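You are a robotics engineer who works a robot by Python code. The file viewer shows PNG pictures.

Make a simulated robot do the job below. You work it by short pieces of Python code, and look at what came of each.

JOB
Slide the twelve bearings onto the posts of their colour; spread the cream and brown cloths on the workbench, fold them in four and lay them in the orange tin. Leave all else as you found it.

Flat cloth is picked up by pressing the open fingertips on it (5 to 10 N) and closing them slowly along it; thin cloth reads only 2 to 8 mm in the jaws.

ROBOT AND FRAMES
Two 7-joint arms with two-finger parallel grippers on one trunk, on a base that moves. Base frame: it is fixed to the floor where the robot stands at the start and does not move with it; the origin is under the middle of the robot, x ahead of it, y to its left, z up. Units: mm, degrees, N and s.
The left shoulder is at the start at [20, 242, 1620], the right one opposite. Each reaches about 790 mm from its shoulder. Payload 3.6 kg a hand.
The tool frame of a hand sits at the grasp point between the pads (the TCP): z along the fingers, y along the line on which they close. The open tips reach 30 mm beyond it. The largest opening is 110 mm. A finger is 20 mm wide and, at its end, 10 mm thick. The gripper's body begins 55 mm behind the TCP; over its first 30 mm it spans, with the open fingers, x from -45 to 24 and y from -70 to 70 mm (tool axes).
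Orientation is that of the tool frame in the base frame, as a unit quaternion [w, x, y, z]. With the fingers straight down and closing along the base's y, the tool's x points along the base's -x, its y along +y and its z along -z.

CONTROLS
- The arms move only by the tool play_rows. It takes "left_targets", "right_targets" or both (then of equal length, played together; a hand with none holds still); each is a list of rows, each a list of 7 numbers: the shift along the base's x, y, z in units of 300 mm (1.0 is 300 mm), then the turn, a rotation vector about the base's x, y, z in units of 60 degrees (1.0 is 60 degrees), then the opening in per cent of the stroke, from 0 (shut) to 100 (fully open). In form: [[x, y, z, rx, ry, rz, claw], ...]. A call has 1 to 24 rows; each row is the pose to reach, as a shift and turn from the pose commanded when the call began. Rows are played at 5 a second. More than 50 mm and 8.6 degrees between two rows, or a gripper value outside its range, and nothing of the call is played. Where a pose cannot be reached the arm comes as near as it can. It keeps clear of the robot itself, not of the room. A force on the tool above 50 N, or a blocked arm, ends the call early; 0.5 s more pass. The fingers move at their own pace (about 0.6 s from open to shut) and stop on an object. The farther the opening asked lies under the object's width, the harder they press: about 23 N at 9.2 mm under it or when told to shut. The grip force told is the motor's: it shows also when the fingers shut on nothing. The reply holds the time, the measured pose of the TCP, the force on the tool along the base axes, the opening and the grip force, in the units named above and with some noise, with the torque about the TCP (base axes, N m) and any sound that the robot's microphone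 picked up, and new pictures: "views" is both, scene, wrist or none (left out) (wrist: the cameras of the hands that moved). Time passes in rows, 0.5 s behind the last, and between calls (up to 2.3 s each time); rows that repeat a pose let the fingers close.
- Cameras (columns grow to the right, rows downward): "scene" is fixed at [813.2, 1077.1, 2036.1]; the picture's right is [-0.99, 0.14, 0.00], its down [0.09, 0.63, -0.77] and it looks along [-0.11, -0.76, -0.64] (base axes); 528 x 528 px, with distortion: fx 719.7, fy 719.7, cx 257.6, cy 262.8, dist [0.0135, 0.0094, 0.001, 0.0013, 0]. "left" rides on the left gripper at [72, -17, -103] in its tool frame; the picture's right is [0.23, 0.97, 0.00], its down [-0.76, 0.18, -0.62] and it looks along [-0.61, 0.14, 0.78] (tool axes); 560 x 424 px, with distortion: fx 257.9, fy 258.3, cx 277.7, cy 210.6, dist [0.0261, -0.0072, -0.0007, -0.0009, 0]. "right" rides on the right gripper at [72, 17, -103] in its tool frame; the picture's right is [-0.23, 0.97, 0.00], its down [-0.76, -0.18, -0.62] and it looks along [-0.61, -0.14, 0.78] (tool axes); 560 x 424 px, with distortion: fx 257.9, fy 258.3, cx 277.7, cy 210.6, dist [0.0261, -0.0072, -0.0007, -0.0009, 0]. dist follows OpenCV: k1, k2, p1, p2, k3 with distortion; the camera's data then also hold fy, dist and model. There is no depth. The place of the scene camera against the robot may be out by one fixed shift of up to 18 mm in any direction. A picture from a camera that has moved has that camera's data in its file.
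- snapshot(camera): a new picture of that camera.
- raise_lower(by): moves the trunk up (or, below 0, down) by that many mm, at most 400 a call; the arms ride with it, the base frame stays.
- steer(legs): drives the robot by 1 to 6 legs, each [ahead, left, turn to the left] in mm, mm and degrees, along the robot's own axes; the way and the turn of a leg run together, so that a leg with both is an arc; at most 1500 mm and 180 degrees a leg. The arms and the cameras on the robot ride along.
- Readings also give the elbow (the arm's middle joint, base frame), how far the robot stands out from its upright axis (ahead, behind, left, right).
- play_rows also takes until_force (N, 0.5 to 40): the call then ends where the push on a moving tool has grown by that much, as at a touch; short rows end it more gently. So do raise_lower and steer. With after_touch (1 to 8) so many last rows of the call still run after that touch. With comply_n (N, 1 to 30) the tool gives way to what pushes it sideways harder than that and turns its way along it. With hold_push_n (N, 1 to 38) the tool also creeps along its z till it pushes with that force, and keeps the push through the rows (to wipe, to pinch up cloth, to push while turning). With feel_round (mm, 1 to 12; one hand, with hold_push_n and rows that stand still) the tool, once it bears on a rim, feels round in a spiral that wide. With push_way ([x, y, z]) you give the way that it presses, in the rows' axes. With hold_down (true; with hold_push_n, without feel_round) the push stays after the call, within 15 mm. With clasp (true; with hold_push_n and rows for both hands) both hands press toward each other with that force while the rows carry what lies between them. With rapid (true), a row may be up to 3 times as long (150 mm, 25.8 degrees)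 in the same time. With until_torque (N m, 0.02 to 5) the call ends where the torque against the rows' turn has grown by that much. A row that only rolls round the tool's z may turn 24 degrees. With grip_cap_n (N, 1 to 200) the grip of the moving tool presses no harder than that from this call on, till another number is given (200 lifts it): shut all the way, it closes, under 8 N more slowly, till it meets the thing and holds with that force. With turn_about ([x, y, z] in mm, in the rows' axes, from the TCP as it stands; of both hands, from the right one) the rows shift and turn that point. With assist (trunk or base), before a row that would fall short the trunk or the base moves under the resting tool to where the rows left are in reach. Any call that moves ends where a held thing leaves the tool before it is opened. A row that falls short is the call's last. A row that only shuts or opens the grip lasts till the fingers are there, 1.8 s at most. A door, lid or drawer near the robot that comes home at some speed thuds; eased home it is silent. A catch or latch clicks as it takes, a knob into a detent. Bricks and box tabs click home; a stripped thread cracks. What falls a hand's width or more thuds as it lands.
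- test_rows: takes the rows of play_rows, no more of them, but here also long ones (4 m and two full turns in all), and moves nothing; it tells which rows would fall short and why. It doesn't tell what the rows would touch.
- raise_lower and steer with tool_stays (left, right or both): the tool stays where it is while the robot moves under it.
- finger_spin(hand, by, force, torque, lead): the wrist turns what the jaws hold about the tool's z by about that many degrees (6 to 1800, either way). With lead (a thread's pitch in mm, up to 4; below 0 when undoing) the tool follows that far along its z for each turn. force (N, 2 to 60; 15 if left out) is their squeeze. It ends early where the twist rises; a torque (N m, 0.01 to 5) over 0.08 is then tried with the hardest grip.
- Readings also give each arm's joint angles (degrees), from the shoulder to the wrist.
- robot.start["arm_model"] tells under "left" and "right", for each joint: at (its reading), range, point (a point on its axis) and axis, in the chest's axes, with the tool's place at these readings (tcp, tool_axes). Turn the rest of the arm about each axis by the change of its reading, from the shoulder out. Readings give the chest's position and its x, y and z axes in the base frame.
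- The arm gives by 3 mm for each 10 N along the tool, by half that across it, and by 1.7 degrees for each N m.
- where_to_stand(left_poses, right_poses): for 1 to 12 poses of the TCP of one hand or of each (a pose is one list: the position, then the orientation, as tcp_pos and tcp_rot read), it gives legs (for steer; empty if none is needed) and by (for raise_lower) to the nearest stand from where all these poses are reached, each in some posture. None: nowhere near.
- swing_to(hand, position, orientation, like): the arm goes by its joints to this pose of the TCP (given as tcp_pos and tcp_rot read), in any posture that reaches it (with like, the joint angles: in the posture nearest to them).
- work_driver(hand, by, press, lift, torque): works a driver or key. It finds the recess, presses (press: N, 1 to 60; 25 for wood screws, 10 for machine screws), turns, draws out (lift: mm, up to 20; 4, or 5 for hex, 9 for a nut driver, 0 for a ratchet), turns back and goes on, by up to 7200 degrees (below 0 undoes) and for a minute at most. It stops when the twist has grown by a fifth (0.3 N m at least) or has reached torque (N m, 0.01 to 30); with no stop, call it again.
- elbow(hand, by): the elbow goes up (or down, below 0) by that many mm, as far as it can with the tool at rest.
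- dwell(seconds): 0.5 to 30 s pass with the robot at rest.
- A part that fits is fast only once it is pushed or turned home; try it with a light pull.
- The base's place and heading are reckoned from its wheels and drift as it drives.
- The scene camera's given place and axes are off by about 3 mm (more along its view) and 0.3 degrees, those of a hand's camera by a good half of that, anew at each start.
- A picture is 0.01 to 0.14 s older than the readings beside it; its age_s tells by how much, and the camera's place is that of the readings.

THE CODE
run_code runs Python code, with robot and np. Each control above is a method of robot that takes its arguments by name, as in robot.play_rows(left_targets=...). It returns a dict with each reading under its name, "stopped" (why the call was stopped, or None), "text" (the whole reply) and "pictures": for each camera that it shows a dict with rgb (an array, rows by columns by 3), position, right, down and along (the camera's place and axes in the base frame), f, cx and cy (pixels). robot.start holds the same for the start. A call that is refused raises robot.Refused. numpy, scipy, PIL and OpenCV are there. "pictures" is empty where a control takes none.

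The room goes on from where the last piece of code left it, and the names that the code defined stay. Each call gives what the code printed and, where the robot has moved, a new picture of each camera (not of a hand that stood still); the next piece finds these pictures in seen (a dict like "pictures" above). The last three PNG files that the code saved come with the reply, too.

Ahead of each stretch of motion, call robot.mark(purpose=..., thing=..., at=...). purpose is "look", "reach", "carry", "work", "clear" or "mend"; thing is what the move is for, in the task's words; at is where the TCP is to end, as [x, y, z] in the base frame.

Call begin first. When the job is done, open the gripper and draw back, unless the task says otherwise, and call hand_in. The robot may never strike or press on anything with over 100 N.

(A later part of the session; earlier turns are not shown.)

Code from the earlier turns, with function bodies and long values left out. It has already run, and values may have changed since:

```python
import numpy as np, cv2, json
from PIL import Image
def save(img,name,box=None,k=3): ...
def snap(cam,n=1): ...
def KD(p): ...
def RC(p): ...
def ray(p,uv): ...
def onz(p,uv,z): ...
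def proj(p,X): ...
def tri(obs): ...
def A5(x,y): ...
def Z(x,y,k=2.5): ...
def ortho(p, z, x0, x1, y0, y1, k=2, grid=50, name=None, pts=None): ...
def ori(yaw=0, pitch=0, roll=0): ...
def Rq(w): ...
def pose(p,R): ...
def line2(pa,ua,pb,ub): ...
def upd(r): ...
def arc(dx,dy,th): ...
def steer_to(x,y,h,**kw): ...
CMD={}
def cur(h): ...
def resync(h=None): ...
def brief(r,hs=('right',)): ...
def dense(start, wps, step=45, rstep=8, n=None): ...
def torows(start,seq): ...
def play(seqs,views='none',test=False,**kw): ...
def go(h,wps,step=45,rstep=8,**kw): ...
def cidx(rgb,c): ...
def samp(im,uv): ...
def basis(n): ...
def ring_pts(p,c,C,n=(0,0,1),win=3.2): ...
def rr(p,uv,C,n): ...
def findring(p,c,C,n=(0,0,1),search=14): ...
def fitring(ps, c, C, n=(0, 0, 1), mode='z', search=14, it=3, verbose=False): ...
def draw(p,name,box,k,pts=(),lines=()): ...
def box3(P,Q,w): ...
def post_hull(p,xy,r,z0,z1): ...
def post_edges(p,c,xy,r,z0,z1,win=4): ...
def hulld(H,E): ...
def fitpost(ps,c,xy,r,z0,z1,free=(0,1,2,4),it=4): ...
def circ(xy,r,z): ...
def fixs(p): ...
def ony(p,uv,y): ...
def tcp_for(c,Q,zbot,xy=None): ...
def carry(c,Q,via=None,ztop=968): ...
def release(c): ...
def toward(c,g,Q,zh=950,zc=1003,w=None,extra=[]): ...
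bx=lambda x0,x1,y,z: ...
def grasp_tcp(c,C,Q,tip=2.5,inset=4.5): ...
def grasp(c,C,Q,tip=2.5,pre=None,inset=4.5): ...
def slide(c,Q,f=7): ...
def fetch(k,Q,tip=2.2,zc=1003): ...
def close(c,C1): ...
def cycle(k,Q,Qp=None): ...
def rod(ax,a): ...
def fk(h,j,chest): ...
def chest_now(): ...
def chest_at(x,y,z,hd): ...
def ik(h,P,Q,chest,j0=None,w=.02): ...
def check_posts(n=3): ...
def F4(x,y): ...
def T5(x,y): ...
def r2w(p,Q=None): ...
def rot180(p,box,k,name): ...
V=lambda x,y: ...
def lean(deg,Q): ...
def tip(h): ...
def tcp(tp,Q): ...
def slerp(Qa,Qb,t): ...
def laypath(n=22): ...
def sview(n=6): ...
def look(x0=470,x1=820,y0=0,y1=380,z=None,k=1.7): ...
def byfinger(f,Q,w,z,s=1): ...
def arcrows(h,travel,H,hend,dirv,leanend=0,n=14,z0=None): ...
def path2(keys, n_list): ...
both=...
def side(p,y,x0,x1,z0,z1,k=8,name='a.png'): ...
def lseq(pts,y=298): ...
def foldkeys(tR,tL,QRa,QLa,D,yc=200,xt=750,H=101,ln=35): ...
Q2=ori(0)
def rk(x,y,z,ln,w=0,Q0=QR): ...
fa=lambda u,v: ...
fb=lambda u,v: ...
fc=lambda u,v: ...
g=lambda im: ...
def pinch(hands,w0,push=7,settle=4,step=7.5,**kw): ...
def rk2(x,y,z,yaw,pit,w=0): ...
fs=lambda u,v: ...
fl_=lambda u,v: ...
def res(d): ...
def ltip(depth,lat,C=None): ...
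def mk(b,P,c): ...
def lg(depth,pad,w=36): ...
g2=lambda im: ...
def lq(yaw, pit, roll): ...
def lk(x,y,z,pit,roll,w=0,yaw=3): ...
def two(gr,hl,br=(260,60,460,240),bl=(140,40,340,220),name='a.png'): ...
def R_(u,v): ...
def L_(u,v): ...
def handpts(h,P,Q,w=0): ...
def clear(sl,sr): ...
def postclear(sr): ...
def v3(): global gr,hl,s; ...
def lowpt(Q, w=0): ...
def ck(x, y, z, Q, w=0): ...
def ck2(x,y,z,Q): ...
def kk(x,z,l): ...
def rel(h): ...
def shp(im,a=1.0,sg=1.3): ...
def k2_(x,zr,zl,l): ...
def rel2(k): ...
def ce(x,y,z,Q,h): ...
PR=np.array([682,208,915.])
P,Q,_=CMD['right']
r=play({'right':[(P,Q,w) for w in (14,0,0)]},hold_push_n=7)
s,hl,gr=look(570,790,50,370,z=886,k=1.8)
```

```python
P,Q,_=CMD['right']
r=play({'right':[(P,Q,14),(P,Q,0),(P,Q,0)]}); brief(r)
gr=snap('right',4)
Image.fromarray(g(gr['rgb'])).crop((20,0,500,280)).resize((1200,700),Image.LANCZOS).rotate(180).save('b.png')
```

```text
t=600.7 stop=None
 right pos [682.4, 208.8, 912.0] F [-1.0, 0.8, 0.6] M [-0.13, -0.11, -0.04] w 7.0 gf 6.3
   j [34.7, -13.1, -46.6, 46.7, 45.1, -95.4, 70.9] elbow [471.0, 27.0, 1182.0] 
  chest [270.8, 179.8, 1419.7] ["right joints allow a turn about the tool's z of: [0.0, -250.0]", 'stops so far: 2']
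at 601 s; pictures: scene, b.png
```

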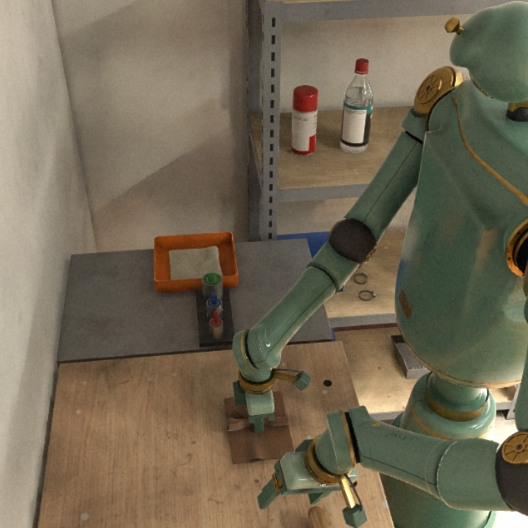

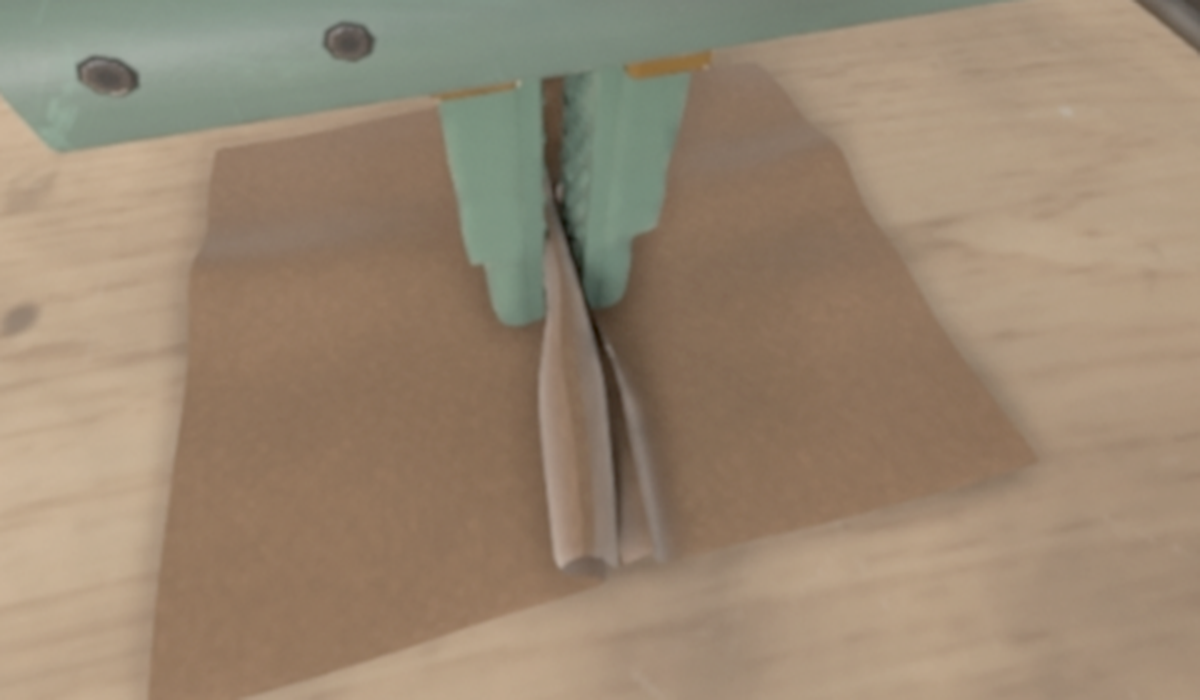

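```python
P,Q,_=CMD['right']
r=play({'right':[(P,Q,0)]*2},grip_cap_n=21); brief(r)
robot.mark(purpose='work',thing='brown cloth',at=[682,208,952])
r=go('right',[((682,208.5,952),Q2,0)],step=10); brief(r)
s,hl,gr=look(570,790,50,370,z=886,k=1.8)
Image.fromarray(g(gr['rgb'])).crop((60,0,460,280)).resize((1200,840),Image.LANCZOS).rotate(180).save('b.png')
Image.fromarray(g2(shp(s['rgb']))).crop((210,365,320,485)).resize((880,960),Image.LANCZOS).save('c.png')
```

```text
t=601.2 stop=None
 right pos [682.4, 208.8, 912.0] F [-1.0, 0.9, 0.7] M [-0.14, -0.1, -0.04] w 7.0 gf 5.7
   j [34.7, -13.1, -46.6, 46.7, 45.1, -95.4, 70.9] elbow [471.0, 27.0, 1182.0] 
  chest [270.8, 179.8, 1419.7] ["right joints allow a turn about the tool's z of: [0.0, -250.0]", 'stops so far: 2']
t=602.6 stop=None
 right pos [681.7, 207.2, 949.8] F [-0.7, 0.9, -0.6] M [-0.12, -0.09, -0.05] w 7.0 gf 5.2
   j [32.4, -11.8, -43.3, 58.2, 48.1, -108.0, 76.5] elbow [464.1, 19.0, 1173.0] 
  chest [270.9, 179.8, 1419.7] ["right joints allow a turn about the tool's z of: [0.0, -260.0]", 'stops so far: 2']
at 603 s; pictures: scene, right, a.png, b.png, c.png
```

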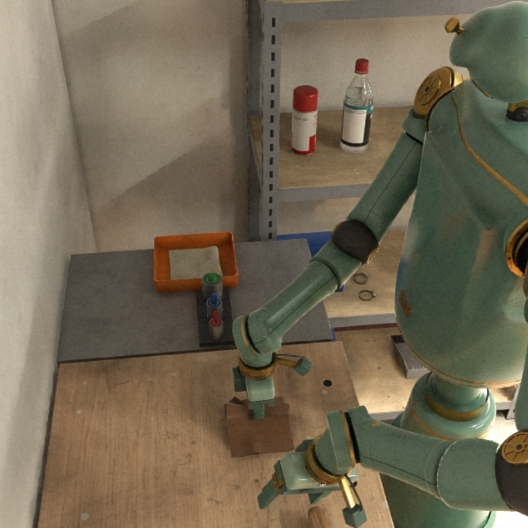

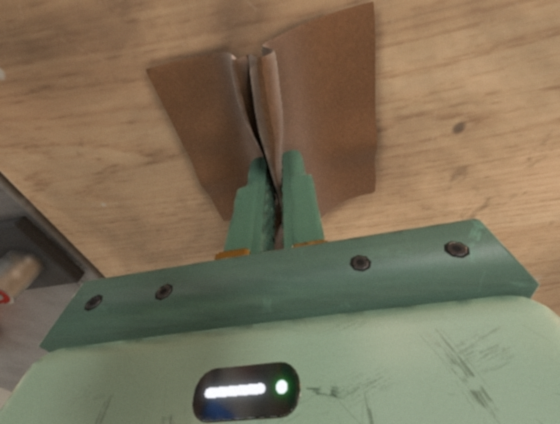

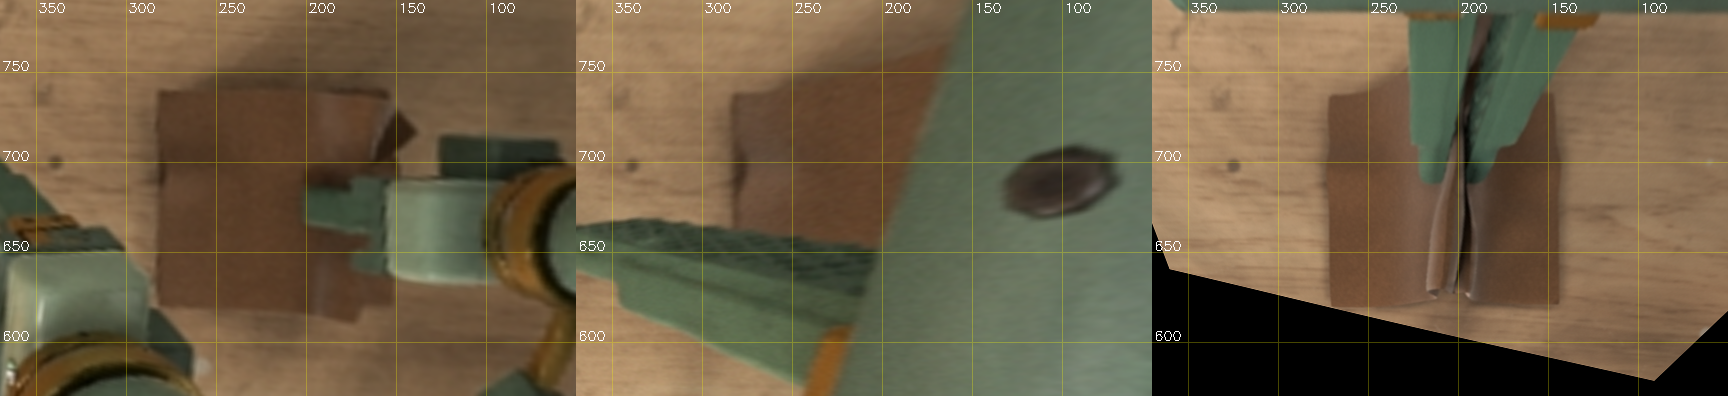

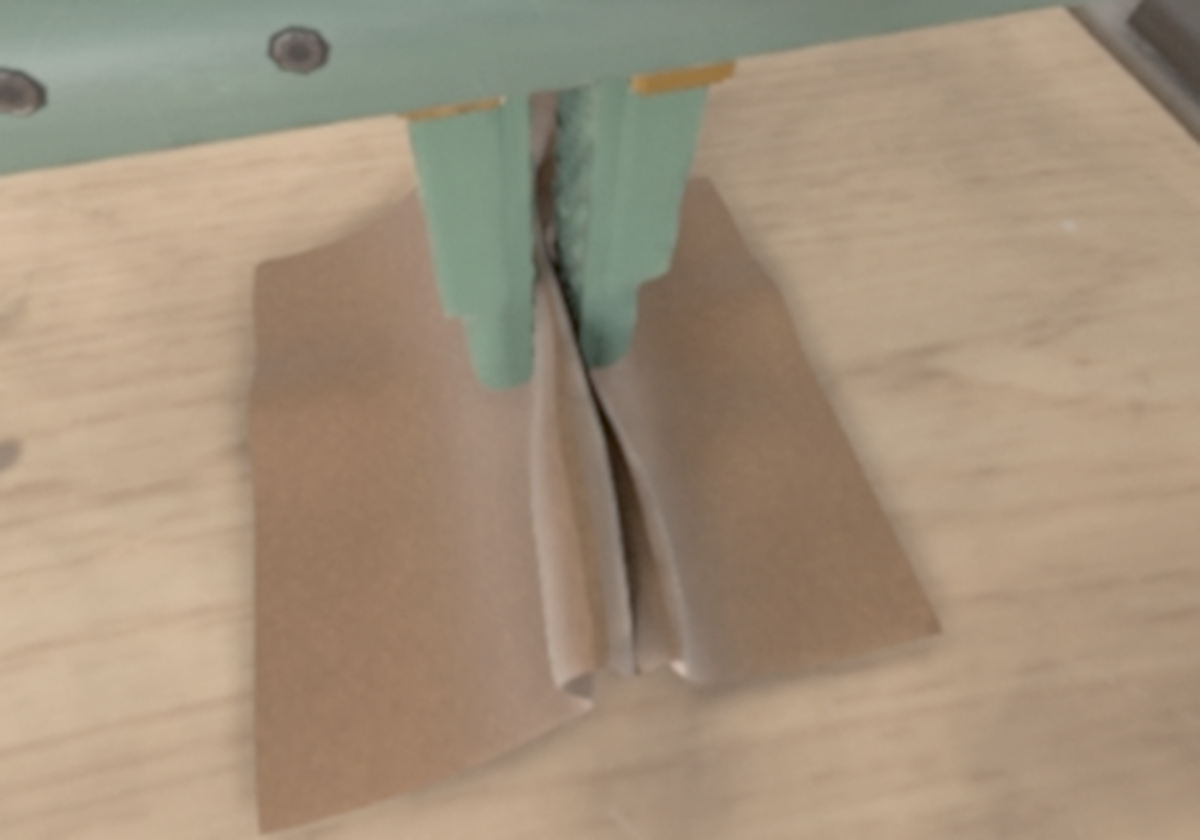

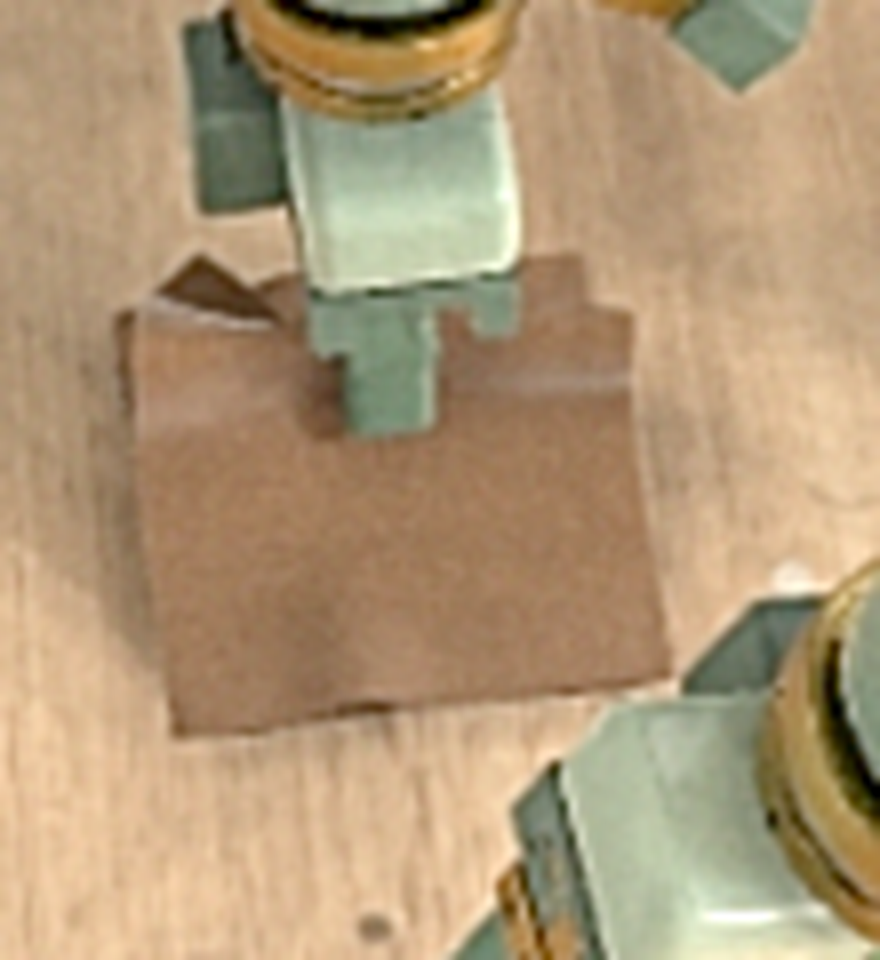

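```python
PR=np.array([682,208,915.])
robot.mark(purpose='mend',thing='brown cloth',at=list(PR))
r=go('right',[(PR+[0,0,3],Q2,0),(PR,Q2,0)],step=9)
r=play({'right':[(PR,Q2,0)]*3+[(PR,Q2,w) for w in (16,28,40,52,64,76,88,98)]},hold_push_n=7,grip_cap_n=200); CMD['right'][2]=98; brief(r)
s,hl,gr=look(570,790,50,370,z=886,k=1.8)
Image.fromarray(g(gr['rgb'])).crop((0,0,560,280)).resize((1400,700),Image.LANCZOS).rotate(180).save('b.png')
Image.fromarray(g2(shp(s['rgb']))).crop((210,365,320,495)).resize((770,910),Image.LANCZOS).save('c.png')
```

```text
t=606.9 stop=None
 right pos [681.8, 207.6, 911.9] F [-0.7, 1.1, 8.2] M [-0.22, -0.14, -0.04] w 97.1 gf 0.0
   j [34.3, -13.2, -45.6, 46.9, 44.3, -95.6, 70.8] elbow [470.0, 27.0, 1180.8] 
  chest [270.3, 179.7, 1419.7] ["right joints allow a turn about the tool's z of: [0.0, -250.0]", 'stops so far: 2']
at 607 s; pictures: scene, right, a.png, b.png, c.png
```

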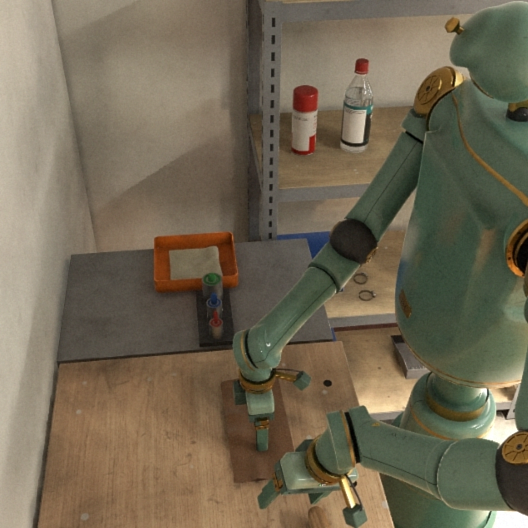

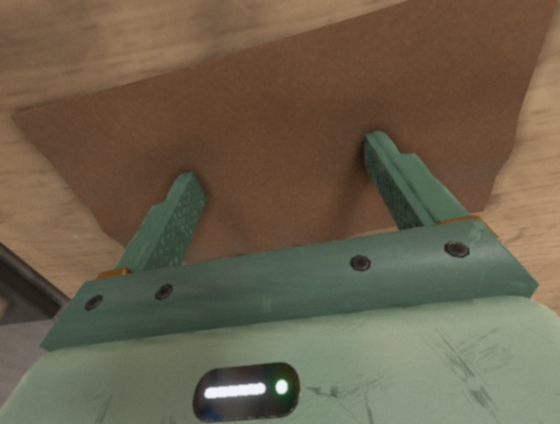

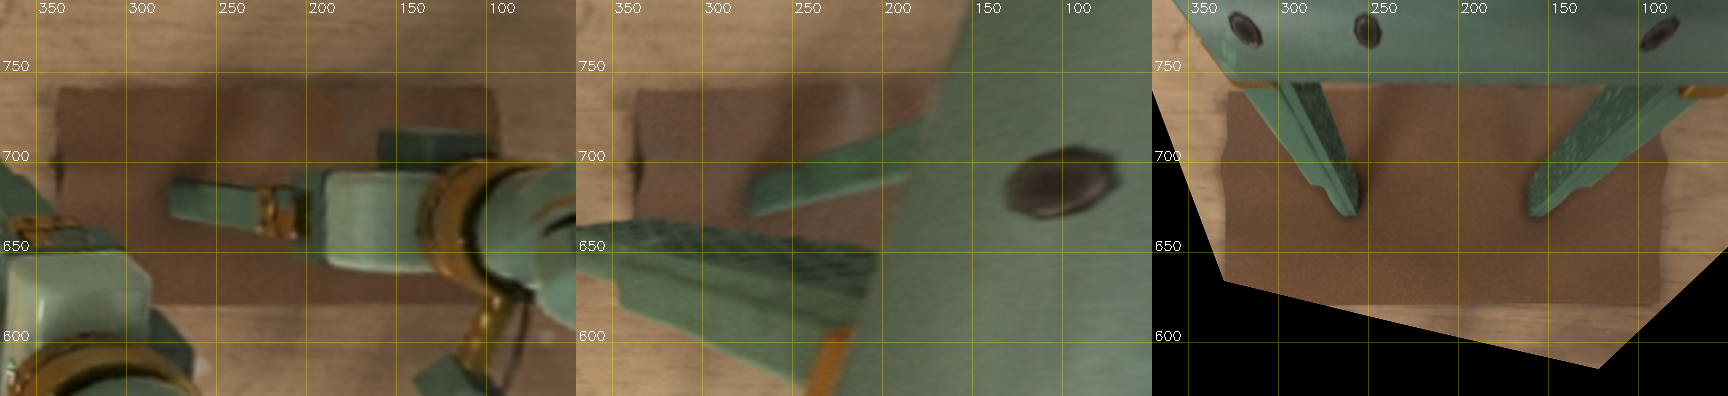

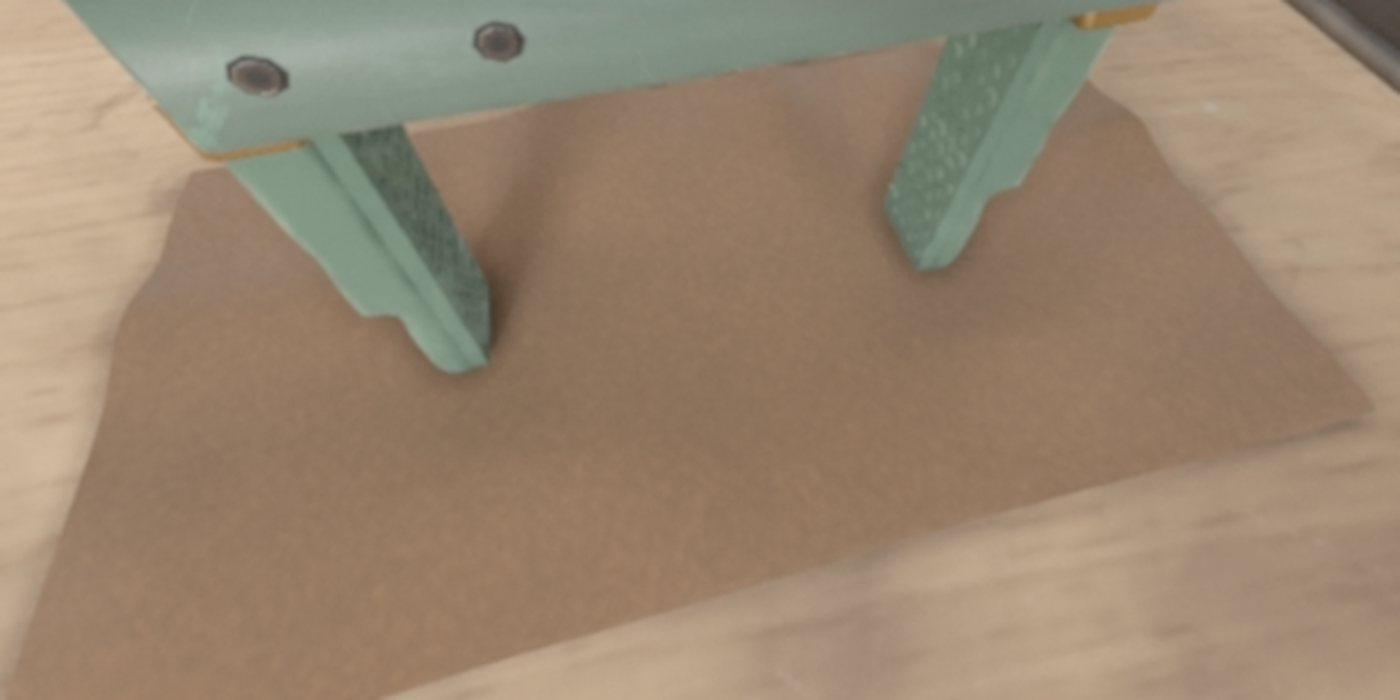

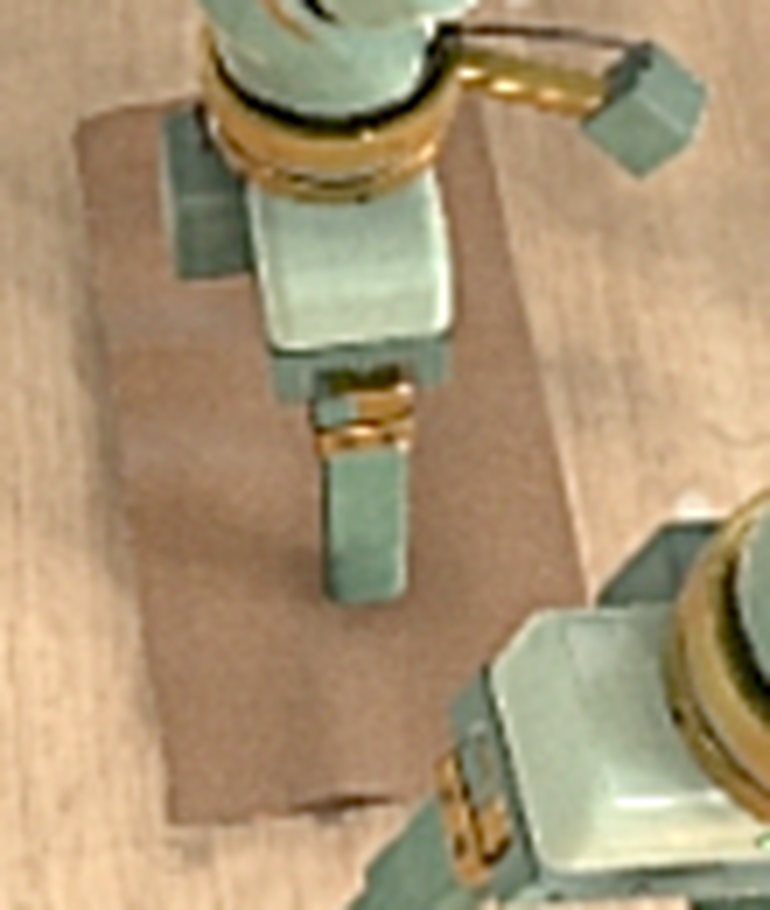

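```python
import inspect
print(CMD)
s,hl,gr=look(560,900,-400,400,884,1.2)
```

```text
{'left': [array([ 660.,  470., 1050.]), Rotation.from_matrix(array([[-0.1 ,  0.93,  0.37],
                            [ 0.97,  0.17, -0.17],
                            [-0.22,  0.34, -0.92]])), 80.0], 'right': [array([681.8, 207.6, 911.9]), Rotation.from_matrix(array([[-1.,  0., -0.],
                            [ 0.,  1.,  0.],
                            [ 0.,  0., -1.]])), 98]}
at 607 s; pictures: none, as the robot has not moved
```

View a.png

```text
The path a.png is not an absolute path, it should start with `/`. Maybe you meant /a.png?
```

```python
import os
print(os.getcwd())
s,hl,gr=look(560,800,40,380,884,2.0)
Image.fromarray(gr['rgb']).resize((1120,848),Image.BICUBIC).save('b.png')
Image.fromarray(s['rgb']).resize((1056,1056),Image.BICUBIC).save('c.png')
```

```text
/workdir/runs/start0
at 607 s; pictures: b.png, c.png
```

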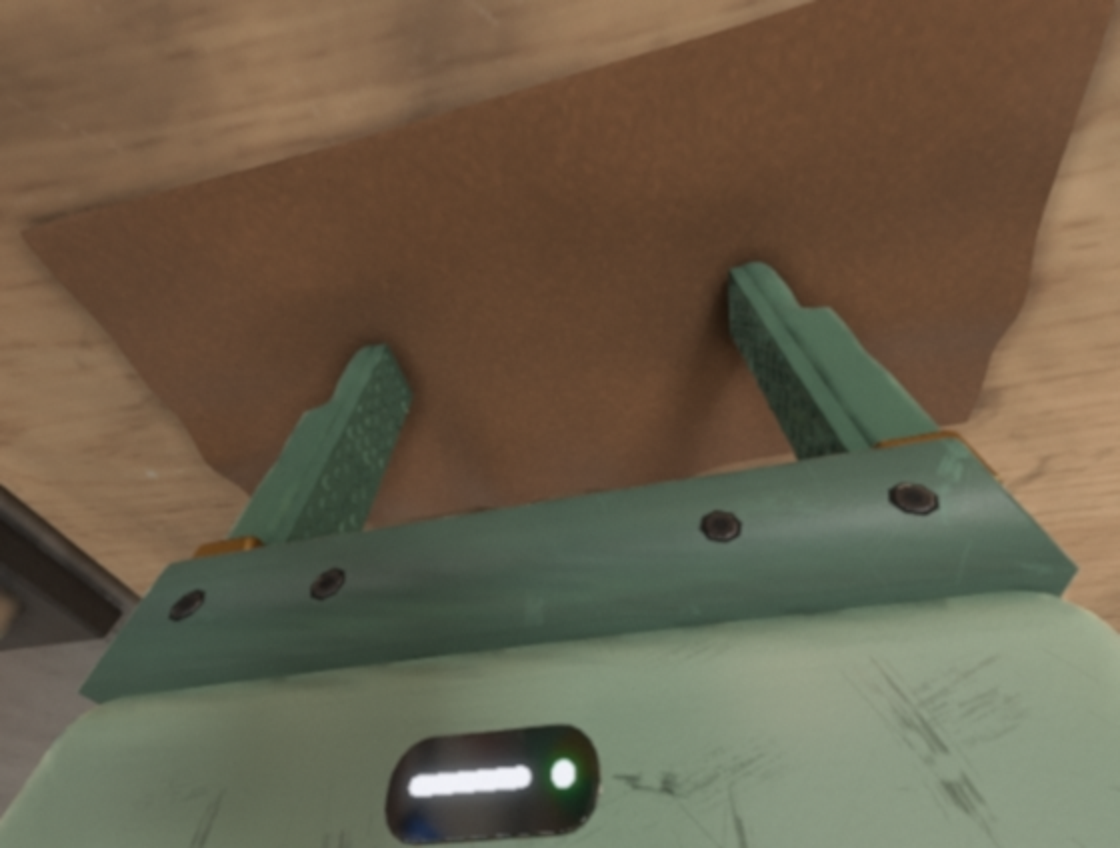

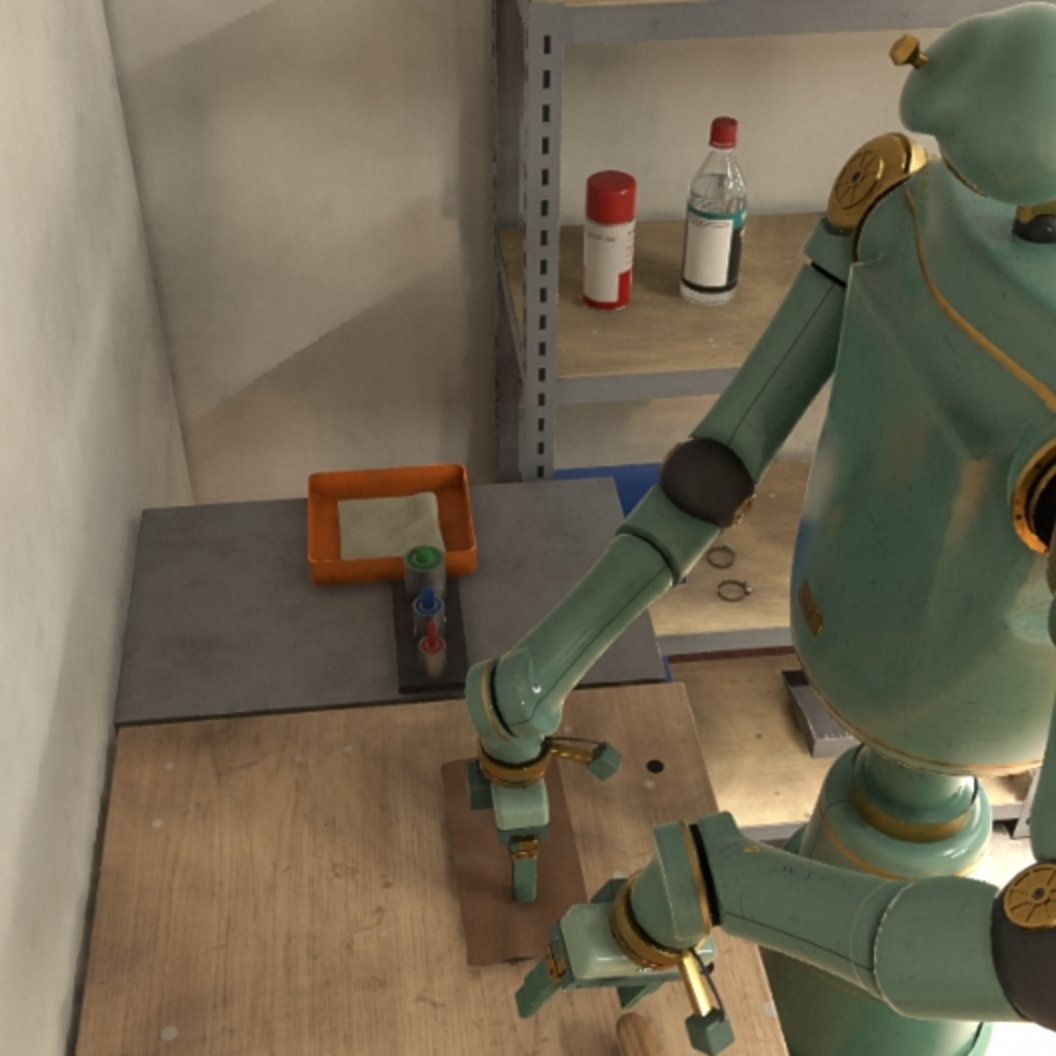

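```python
robot.mark(purpose='reach',thing='brown cloth',at=[682,208,912])
PR=np.array([682,208,915.])
r=play({'right':[(np.array([682,208,920.]),Q2,98),(np.array([682,208,921.]),Q2,70),(np.array([682,208,920.]),Q2,54),(np.array([682,208,917.]),Q2,54),(PR,Q2,54)]})
brief(r)
robot.mark(purpose='work',thing='brown cloth',at=[682,208,912])
ws=[54]*5+[49,44,39,34,29,24,20,20]
r=play({'right':[(PR,Q2,w) for w in ws]},hold_push_n=9)
CMD['right'][2]=20
brief(r)
s,hl,gr=look(560,800,40,380,884,2.0)
both(hl,gr)
```

```text
t=608.1 stop=None
 right pos [682.2, 207.2, 912.7] F [-1.0, 1.1, -0.1] M [-0.17, -0.13, -0.03] w 53.8 gf 0.1
   j [34.3, -13.3, -45.4, 47.0, 44.3, -96.2, 71.0] elbow [470.0, 28.1, 1181.1] 
  chest [270.9, 179.8, 1419.7] ["right joints allow a turn about the tool's z of: [0.0, -250.0]", 'stops so far: 2']
t=612.3 stop=None
 right pos [682.4, 208.4, 911.7] F [-1.6, 0.5, 9.9] M [-0.11, -0.11, -0.04] w 21.1 gf 2.1
   j [34.7, -13.8, -45.4, 45.7, 44.0, -95.4, 70.2] elbow [471.0, 29.9, 1182.9] 
  chest [270.1, 179.9, 1419.8] ["right joints allow a turn about the tool's z of: [0.0, -250.0]", 'stops so far: 2']
at 612 s; pictures: scene, right, b.png
```

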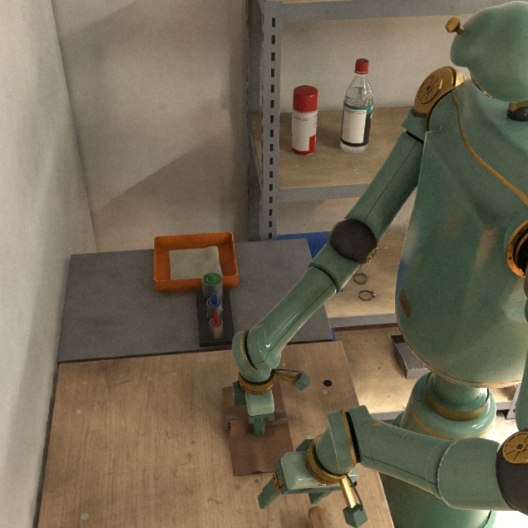

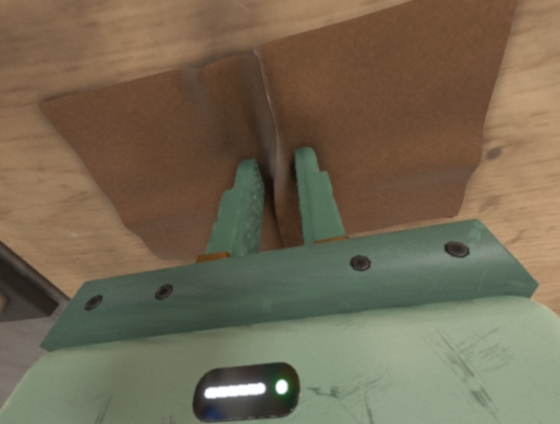

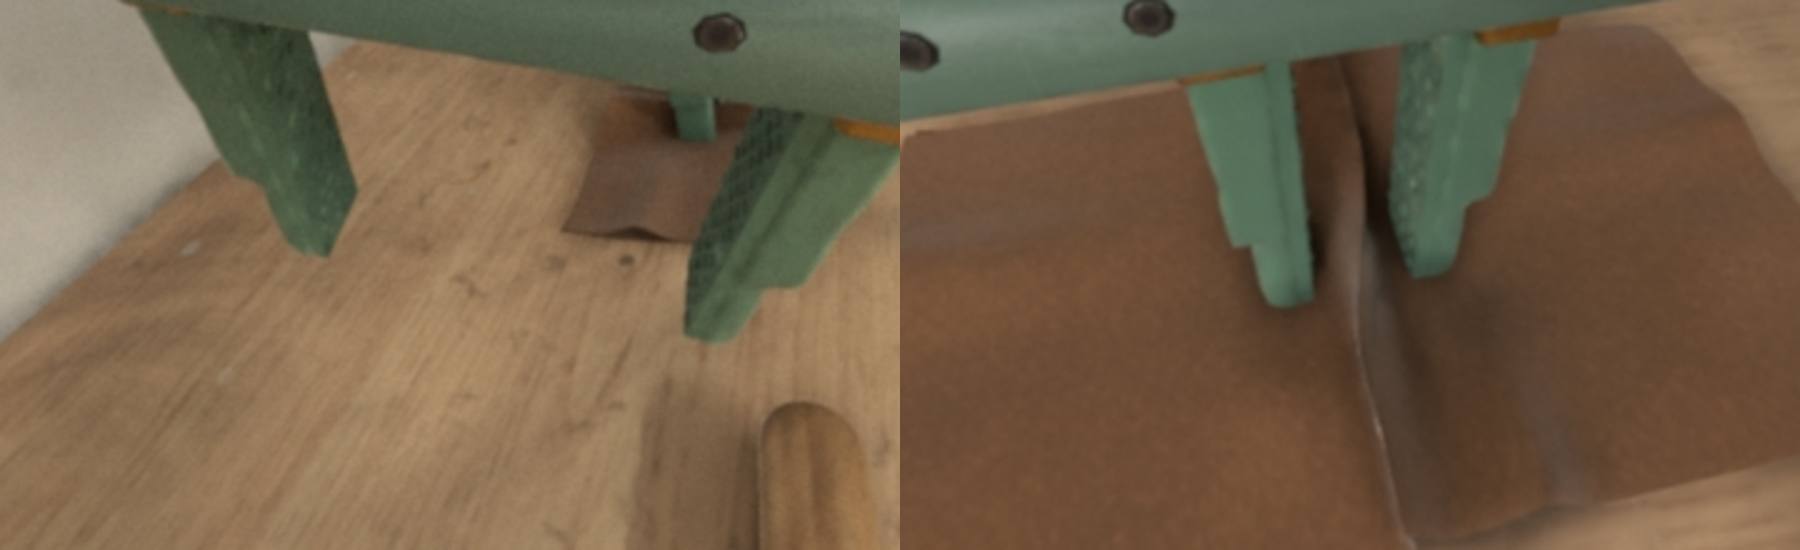

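```python
P=CMD['right'][0].copy()
r=play({'right':[(P,Q2,w) for w in [20,16,13,0,0,0]]},hold_push_n=8)
CMD['right'][2]=0
brief(r)
s,hl,gr=look(560,800,40,380,884,2.0)
both(hl,gr)
Image.open('a.png').save('c.png')
```

```text
t=618.7 stop=None
 right pos [682.0, 208.0, 911.7] F [-1.4, 0.6, 7.8] M [-0.15, -0.13, -0.03] w 7.4 gf 5.2
   j [34.2, -13.5, -45.4, 46.8, 43.5, -95.5, 71.0] elbow [469.1, 28.1, 1181.0] 
  chest [270.3, 179.9, 1419.8] ["right joints allow a turn about the tool's z of: [0.0, -250.0]", 'stops so far: 2']
at 619 s; pictures: scene, right, b.png
```

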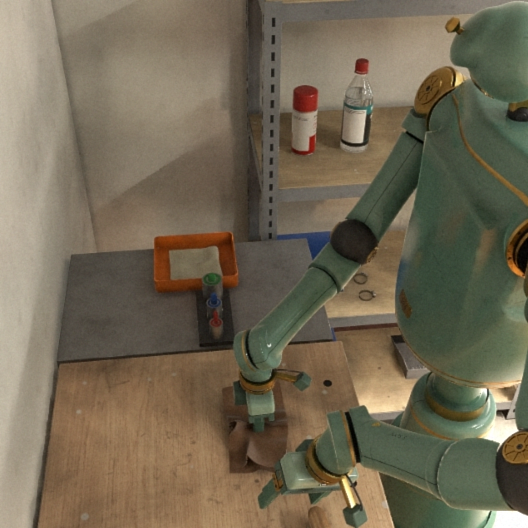

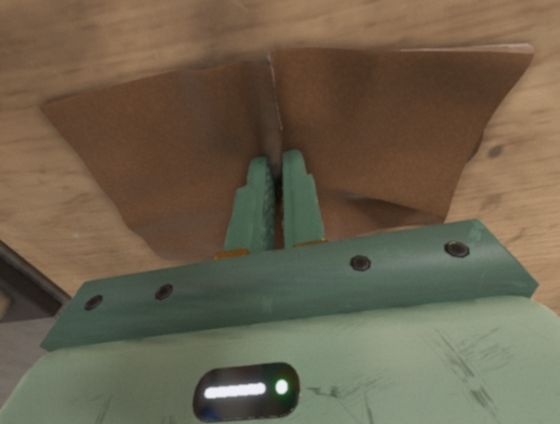

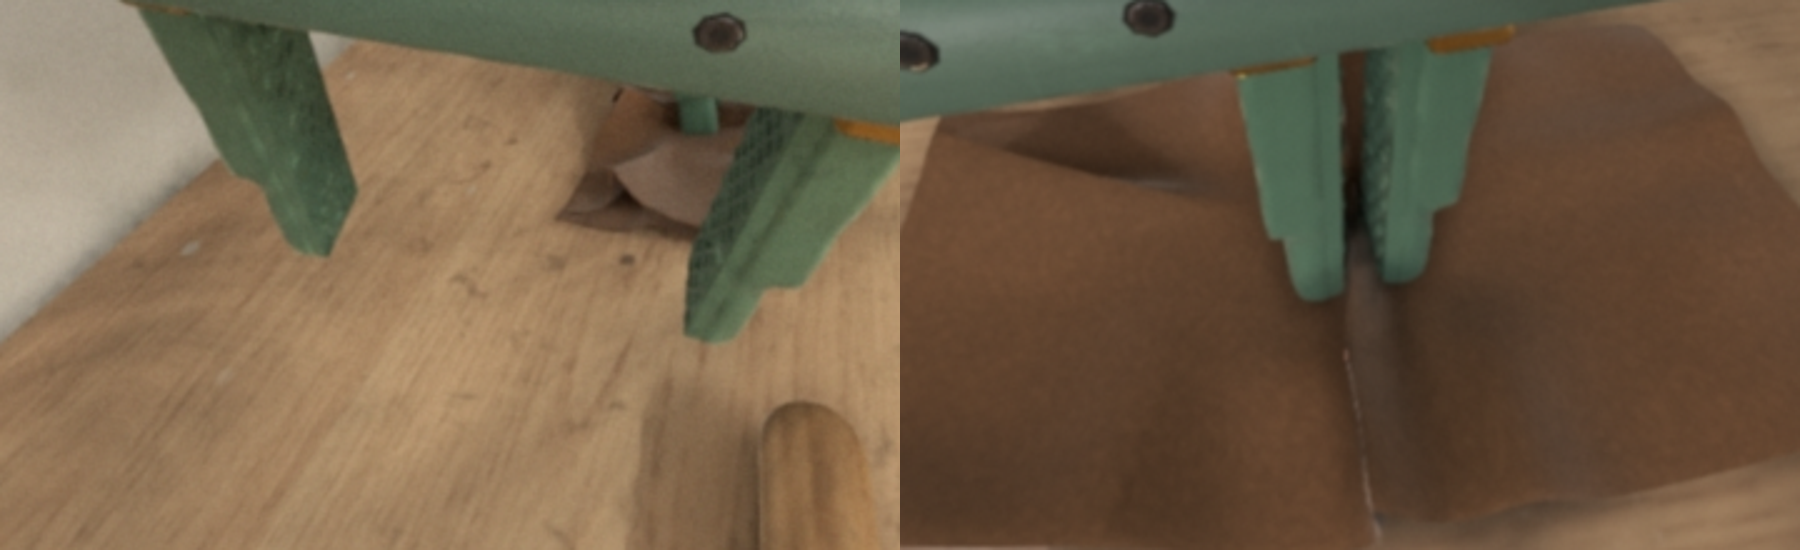

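View /workdir/runs/start0/a.png

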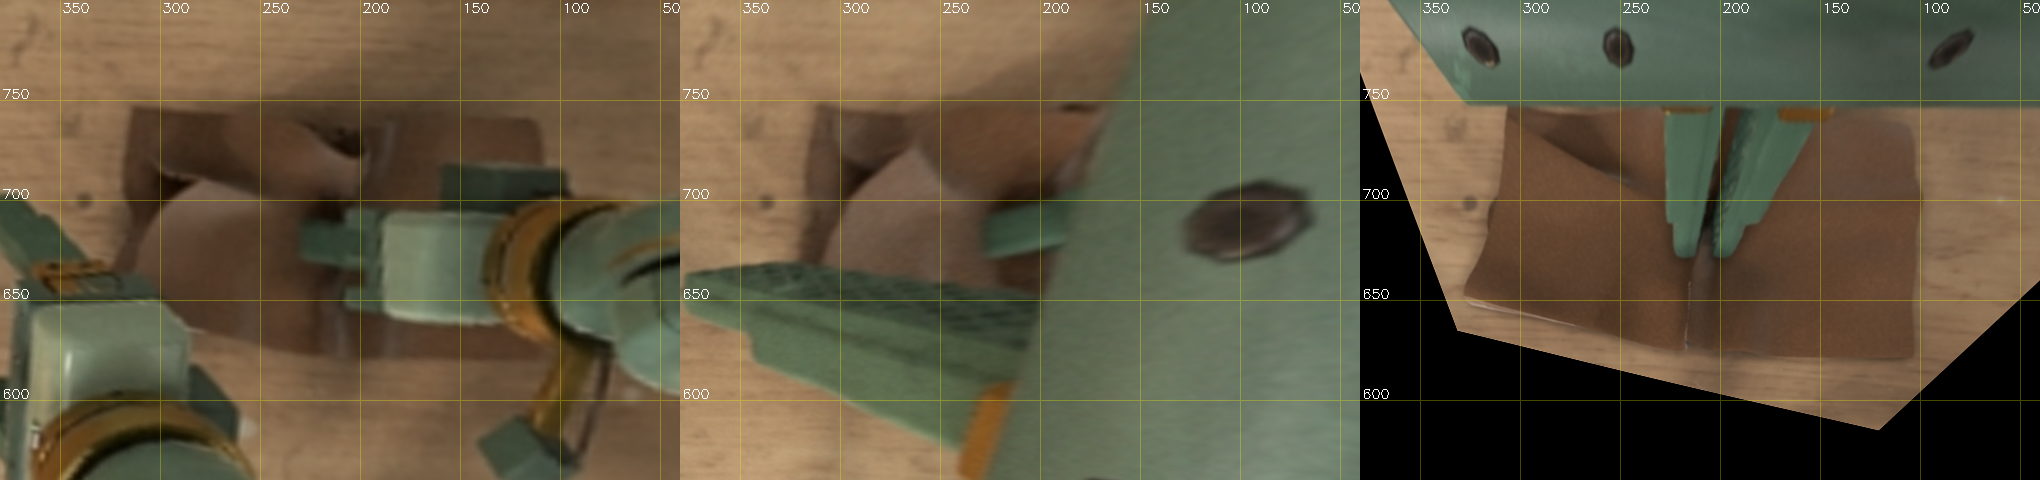

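```python
robot.mark(purpose='work',thing='brown cloth',at=[682,208,1030])
P=CMD['right'][0].copy()
r=play({'right':[(np.r_[P[:2],z],Q2,0) for z in [914,916,917,918,922,930,940,950]]})
brief(r)
s,hl,gr=look(560,800,40,380,884,2.0)
both(hl,gr)
Image.open('a.png').save('d.png')
```

```text
t=620.8 stop=None
 right pos [682.4, 206.8, 946.0] F [-0.7, 1.0, -0.7] M [-0.14, -0.09, -0.04] w 7.0 gf 4.0
   j [33.0, -11.7, -44.1, 57.0, 48.2, -106.9, 76.1] elbow [465.8, 19.2, 1175.1] 
  chest [271.1, 179.7, 1419.3] ["right joints allow a turn about the tool's z of: [0.0, -260.0]", 'stops so far: 2']
at 621 s; pictures: scene, right, b.png
```

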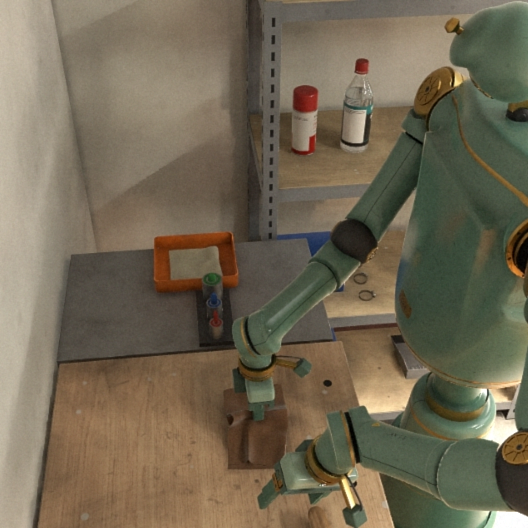

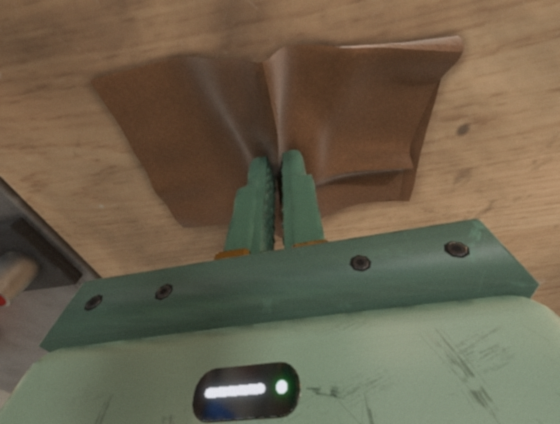

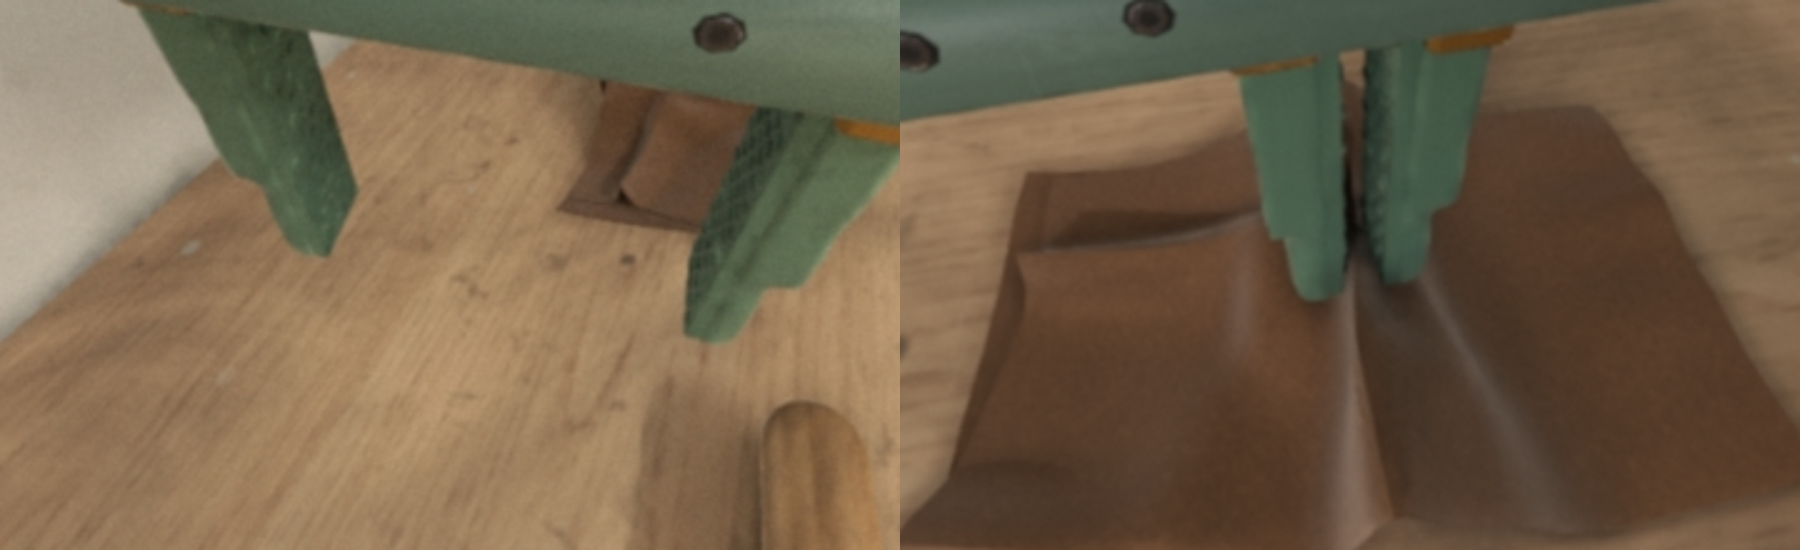

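View /workdir/runs/start0/a.png

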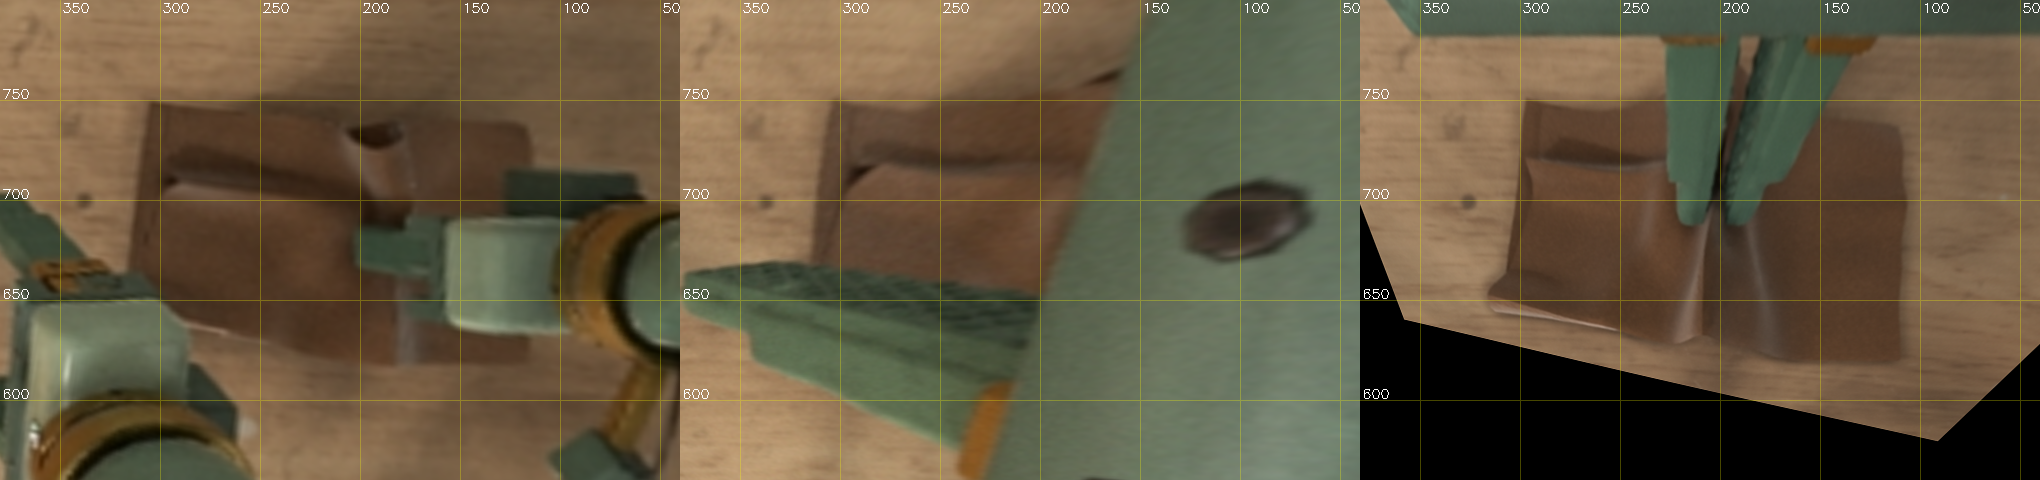

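```python
gr=snap('right',4); hl=snap('left',4); s=sview()
Image.fromarray(gr['rgb']).crop((60,10,500,260)).resize((1760,1000),Image.BICUBIC).rotate(180).save('e1.png')
Image.fromarray(s['rgb']).crop((200,370,310,480)).resize((990,990),Image.BICUBIC).save('e2.png')
Image.fromarray(hl['rgb']).crop((160,150,290,260)).resize((1040,880),Image.BICUBIC).rotate(180).save('e3.png')
```

```text
at 621 s; pictures: e1.png, e2.png, e3.png
```

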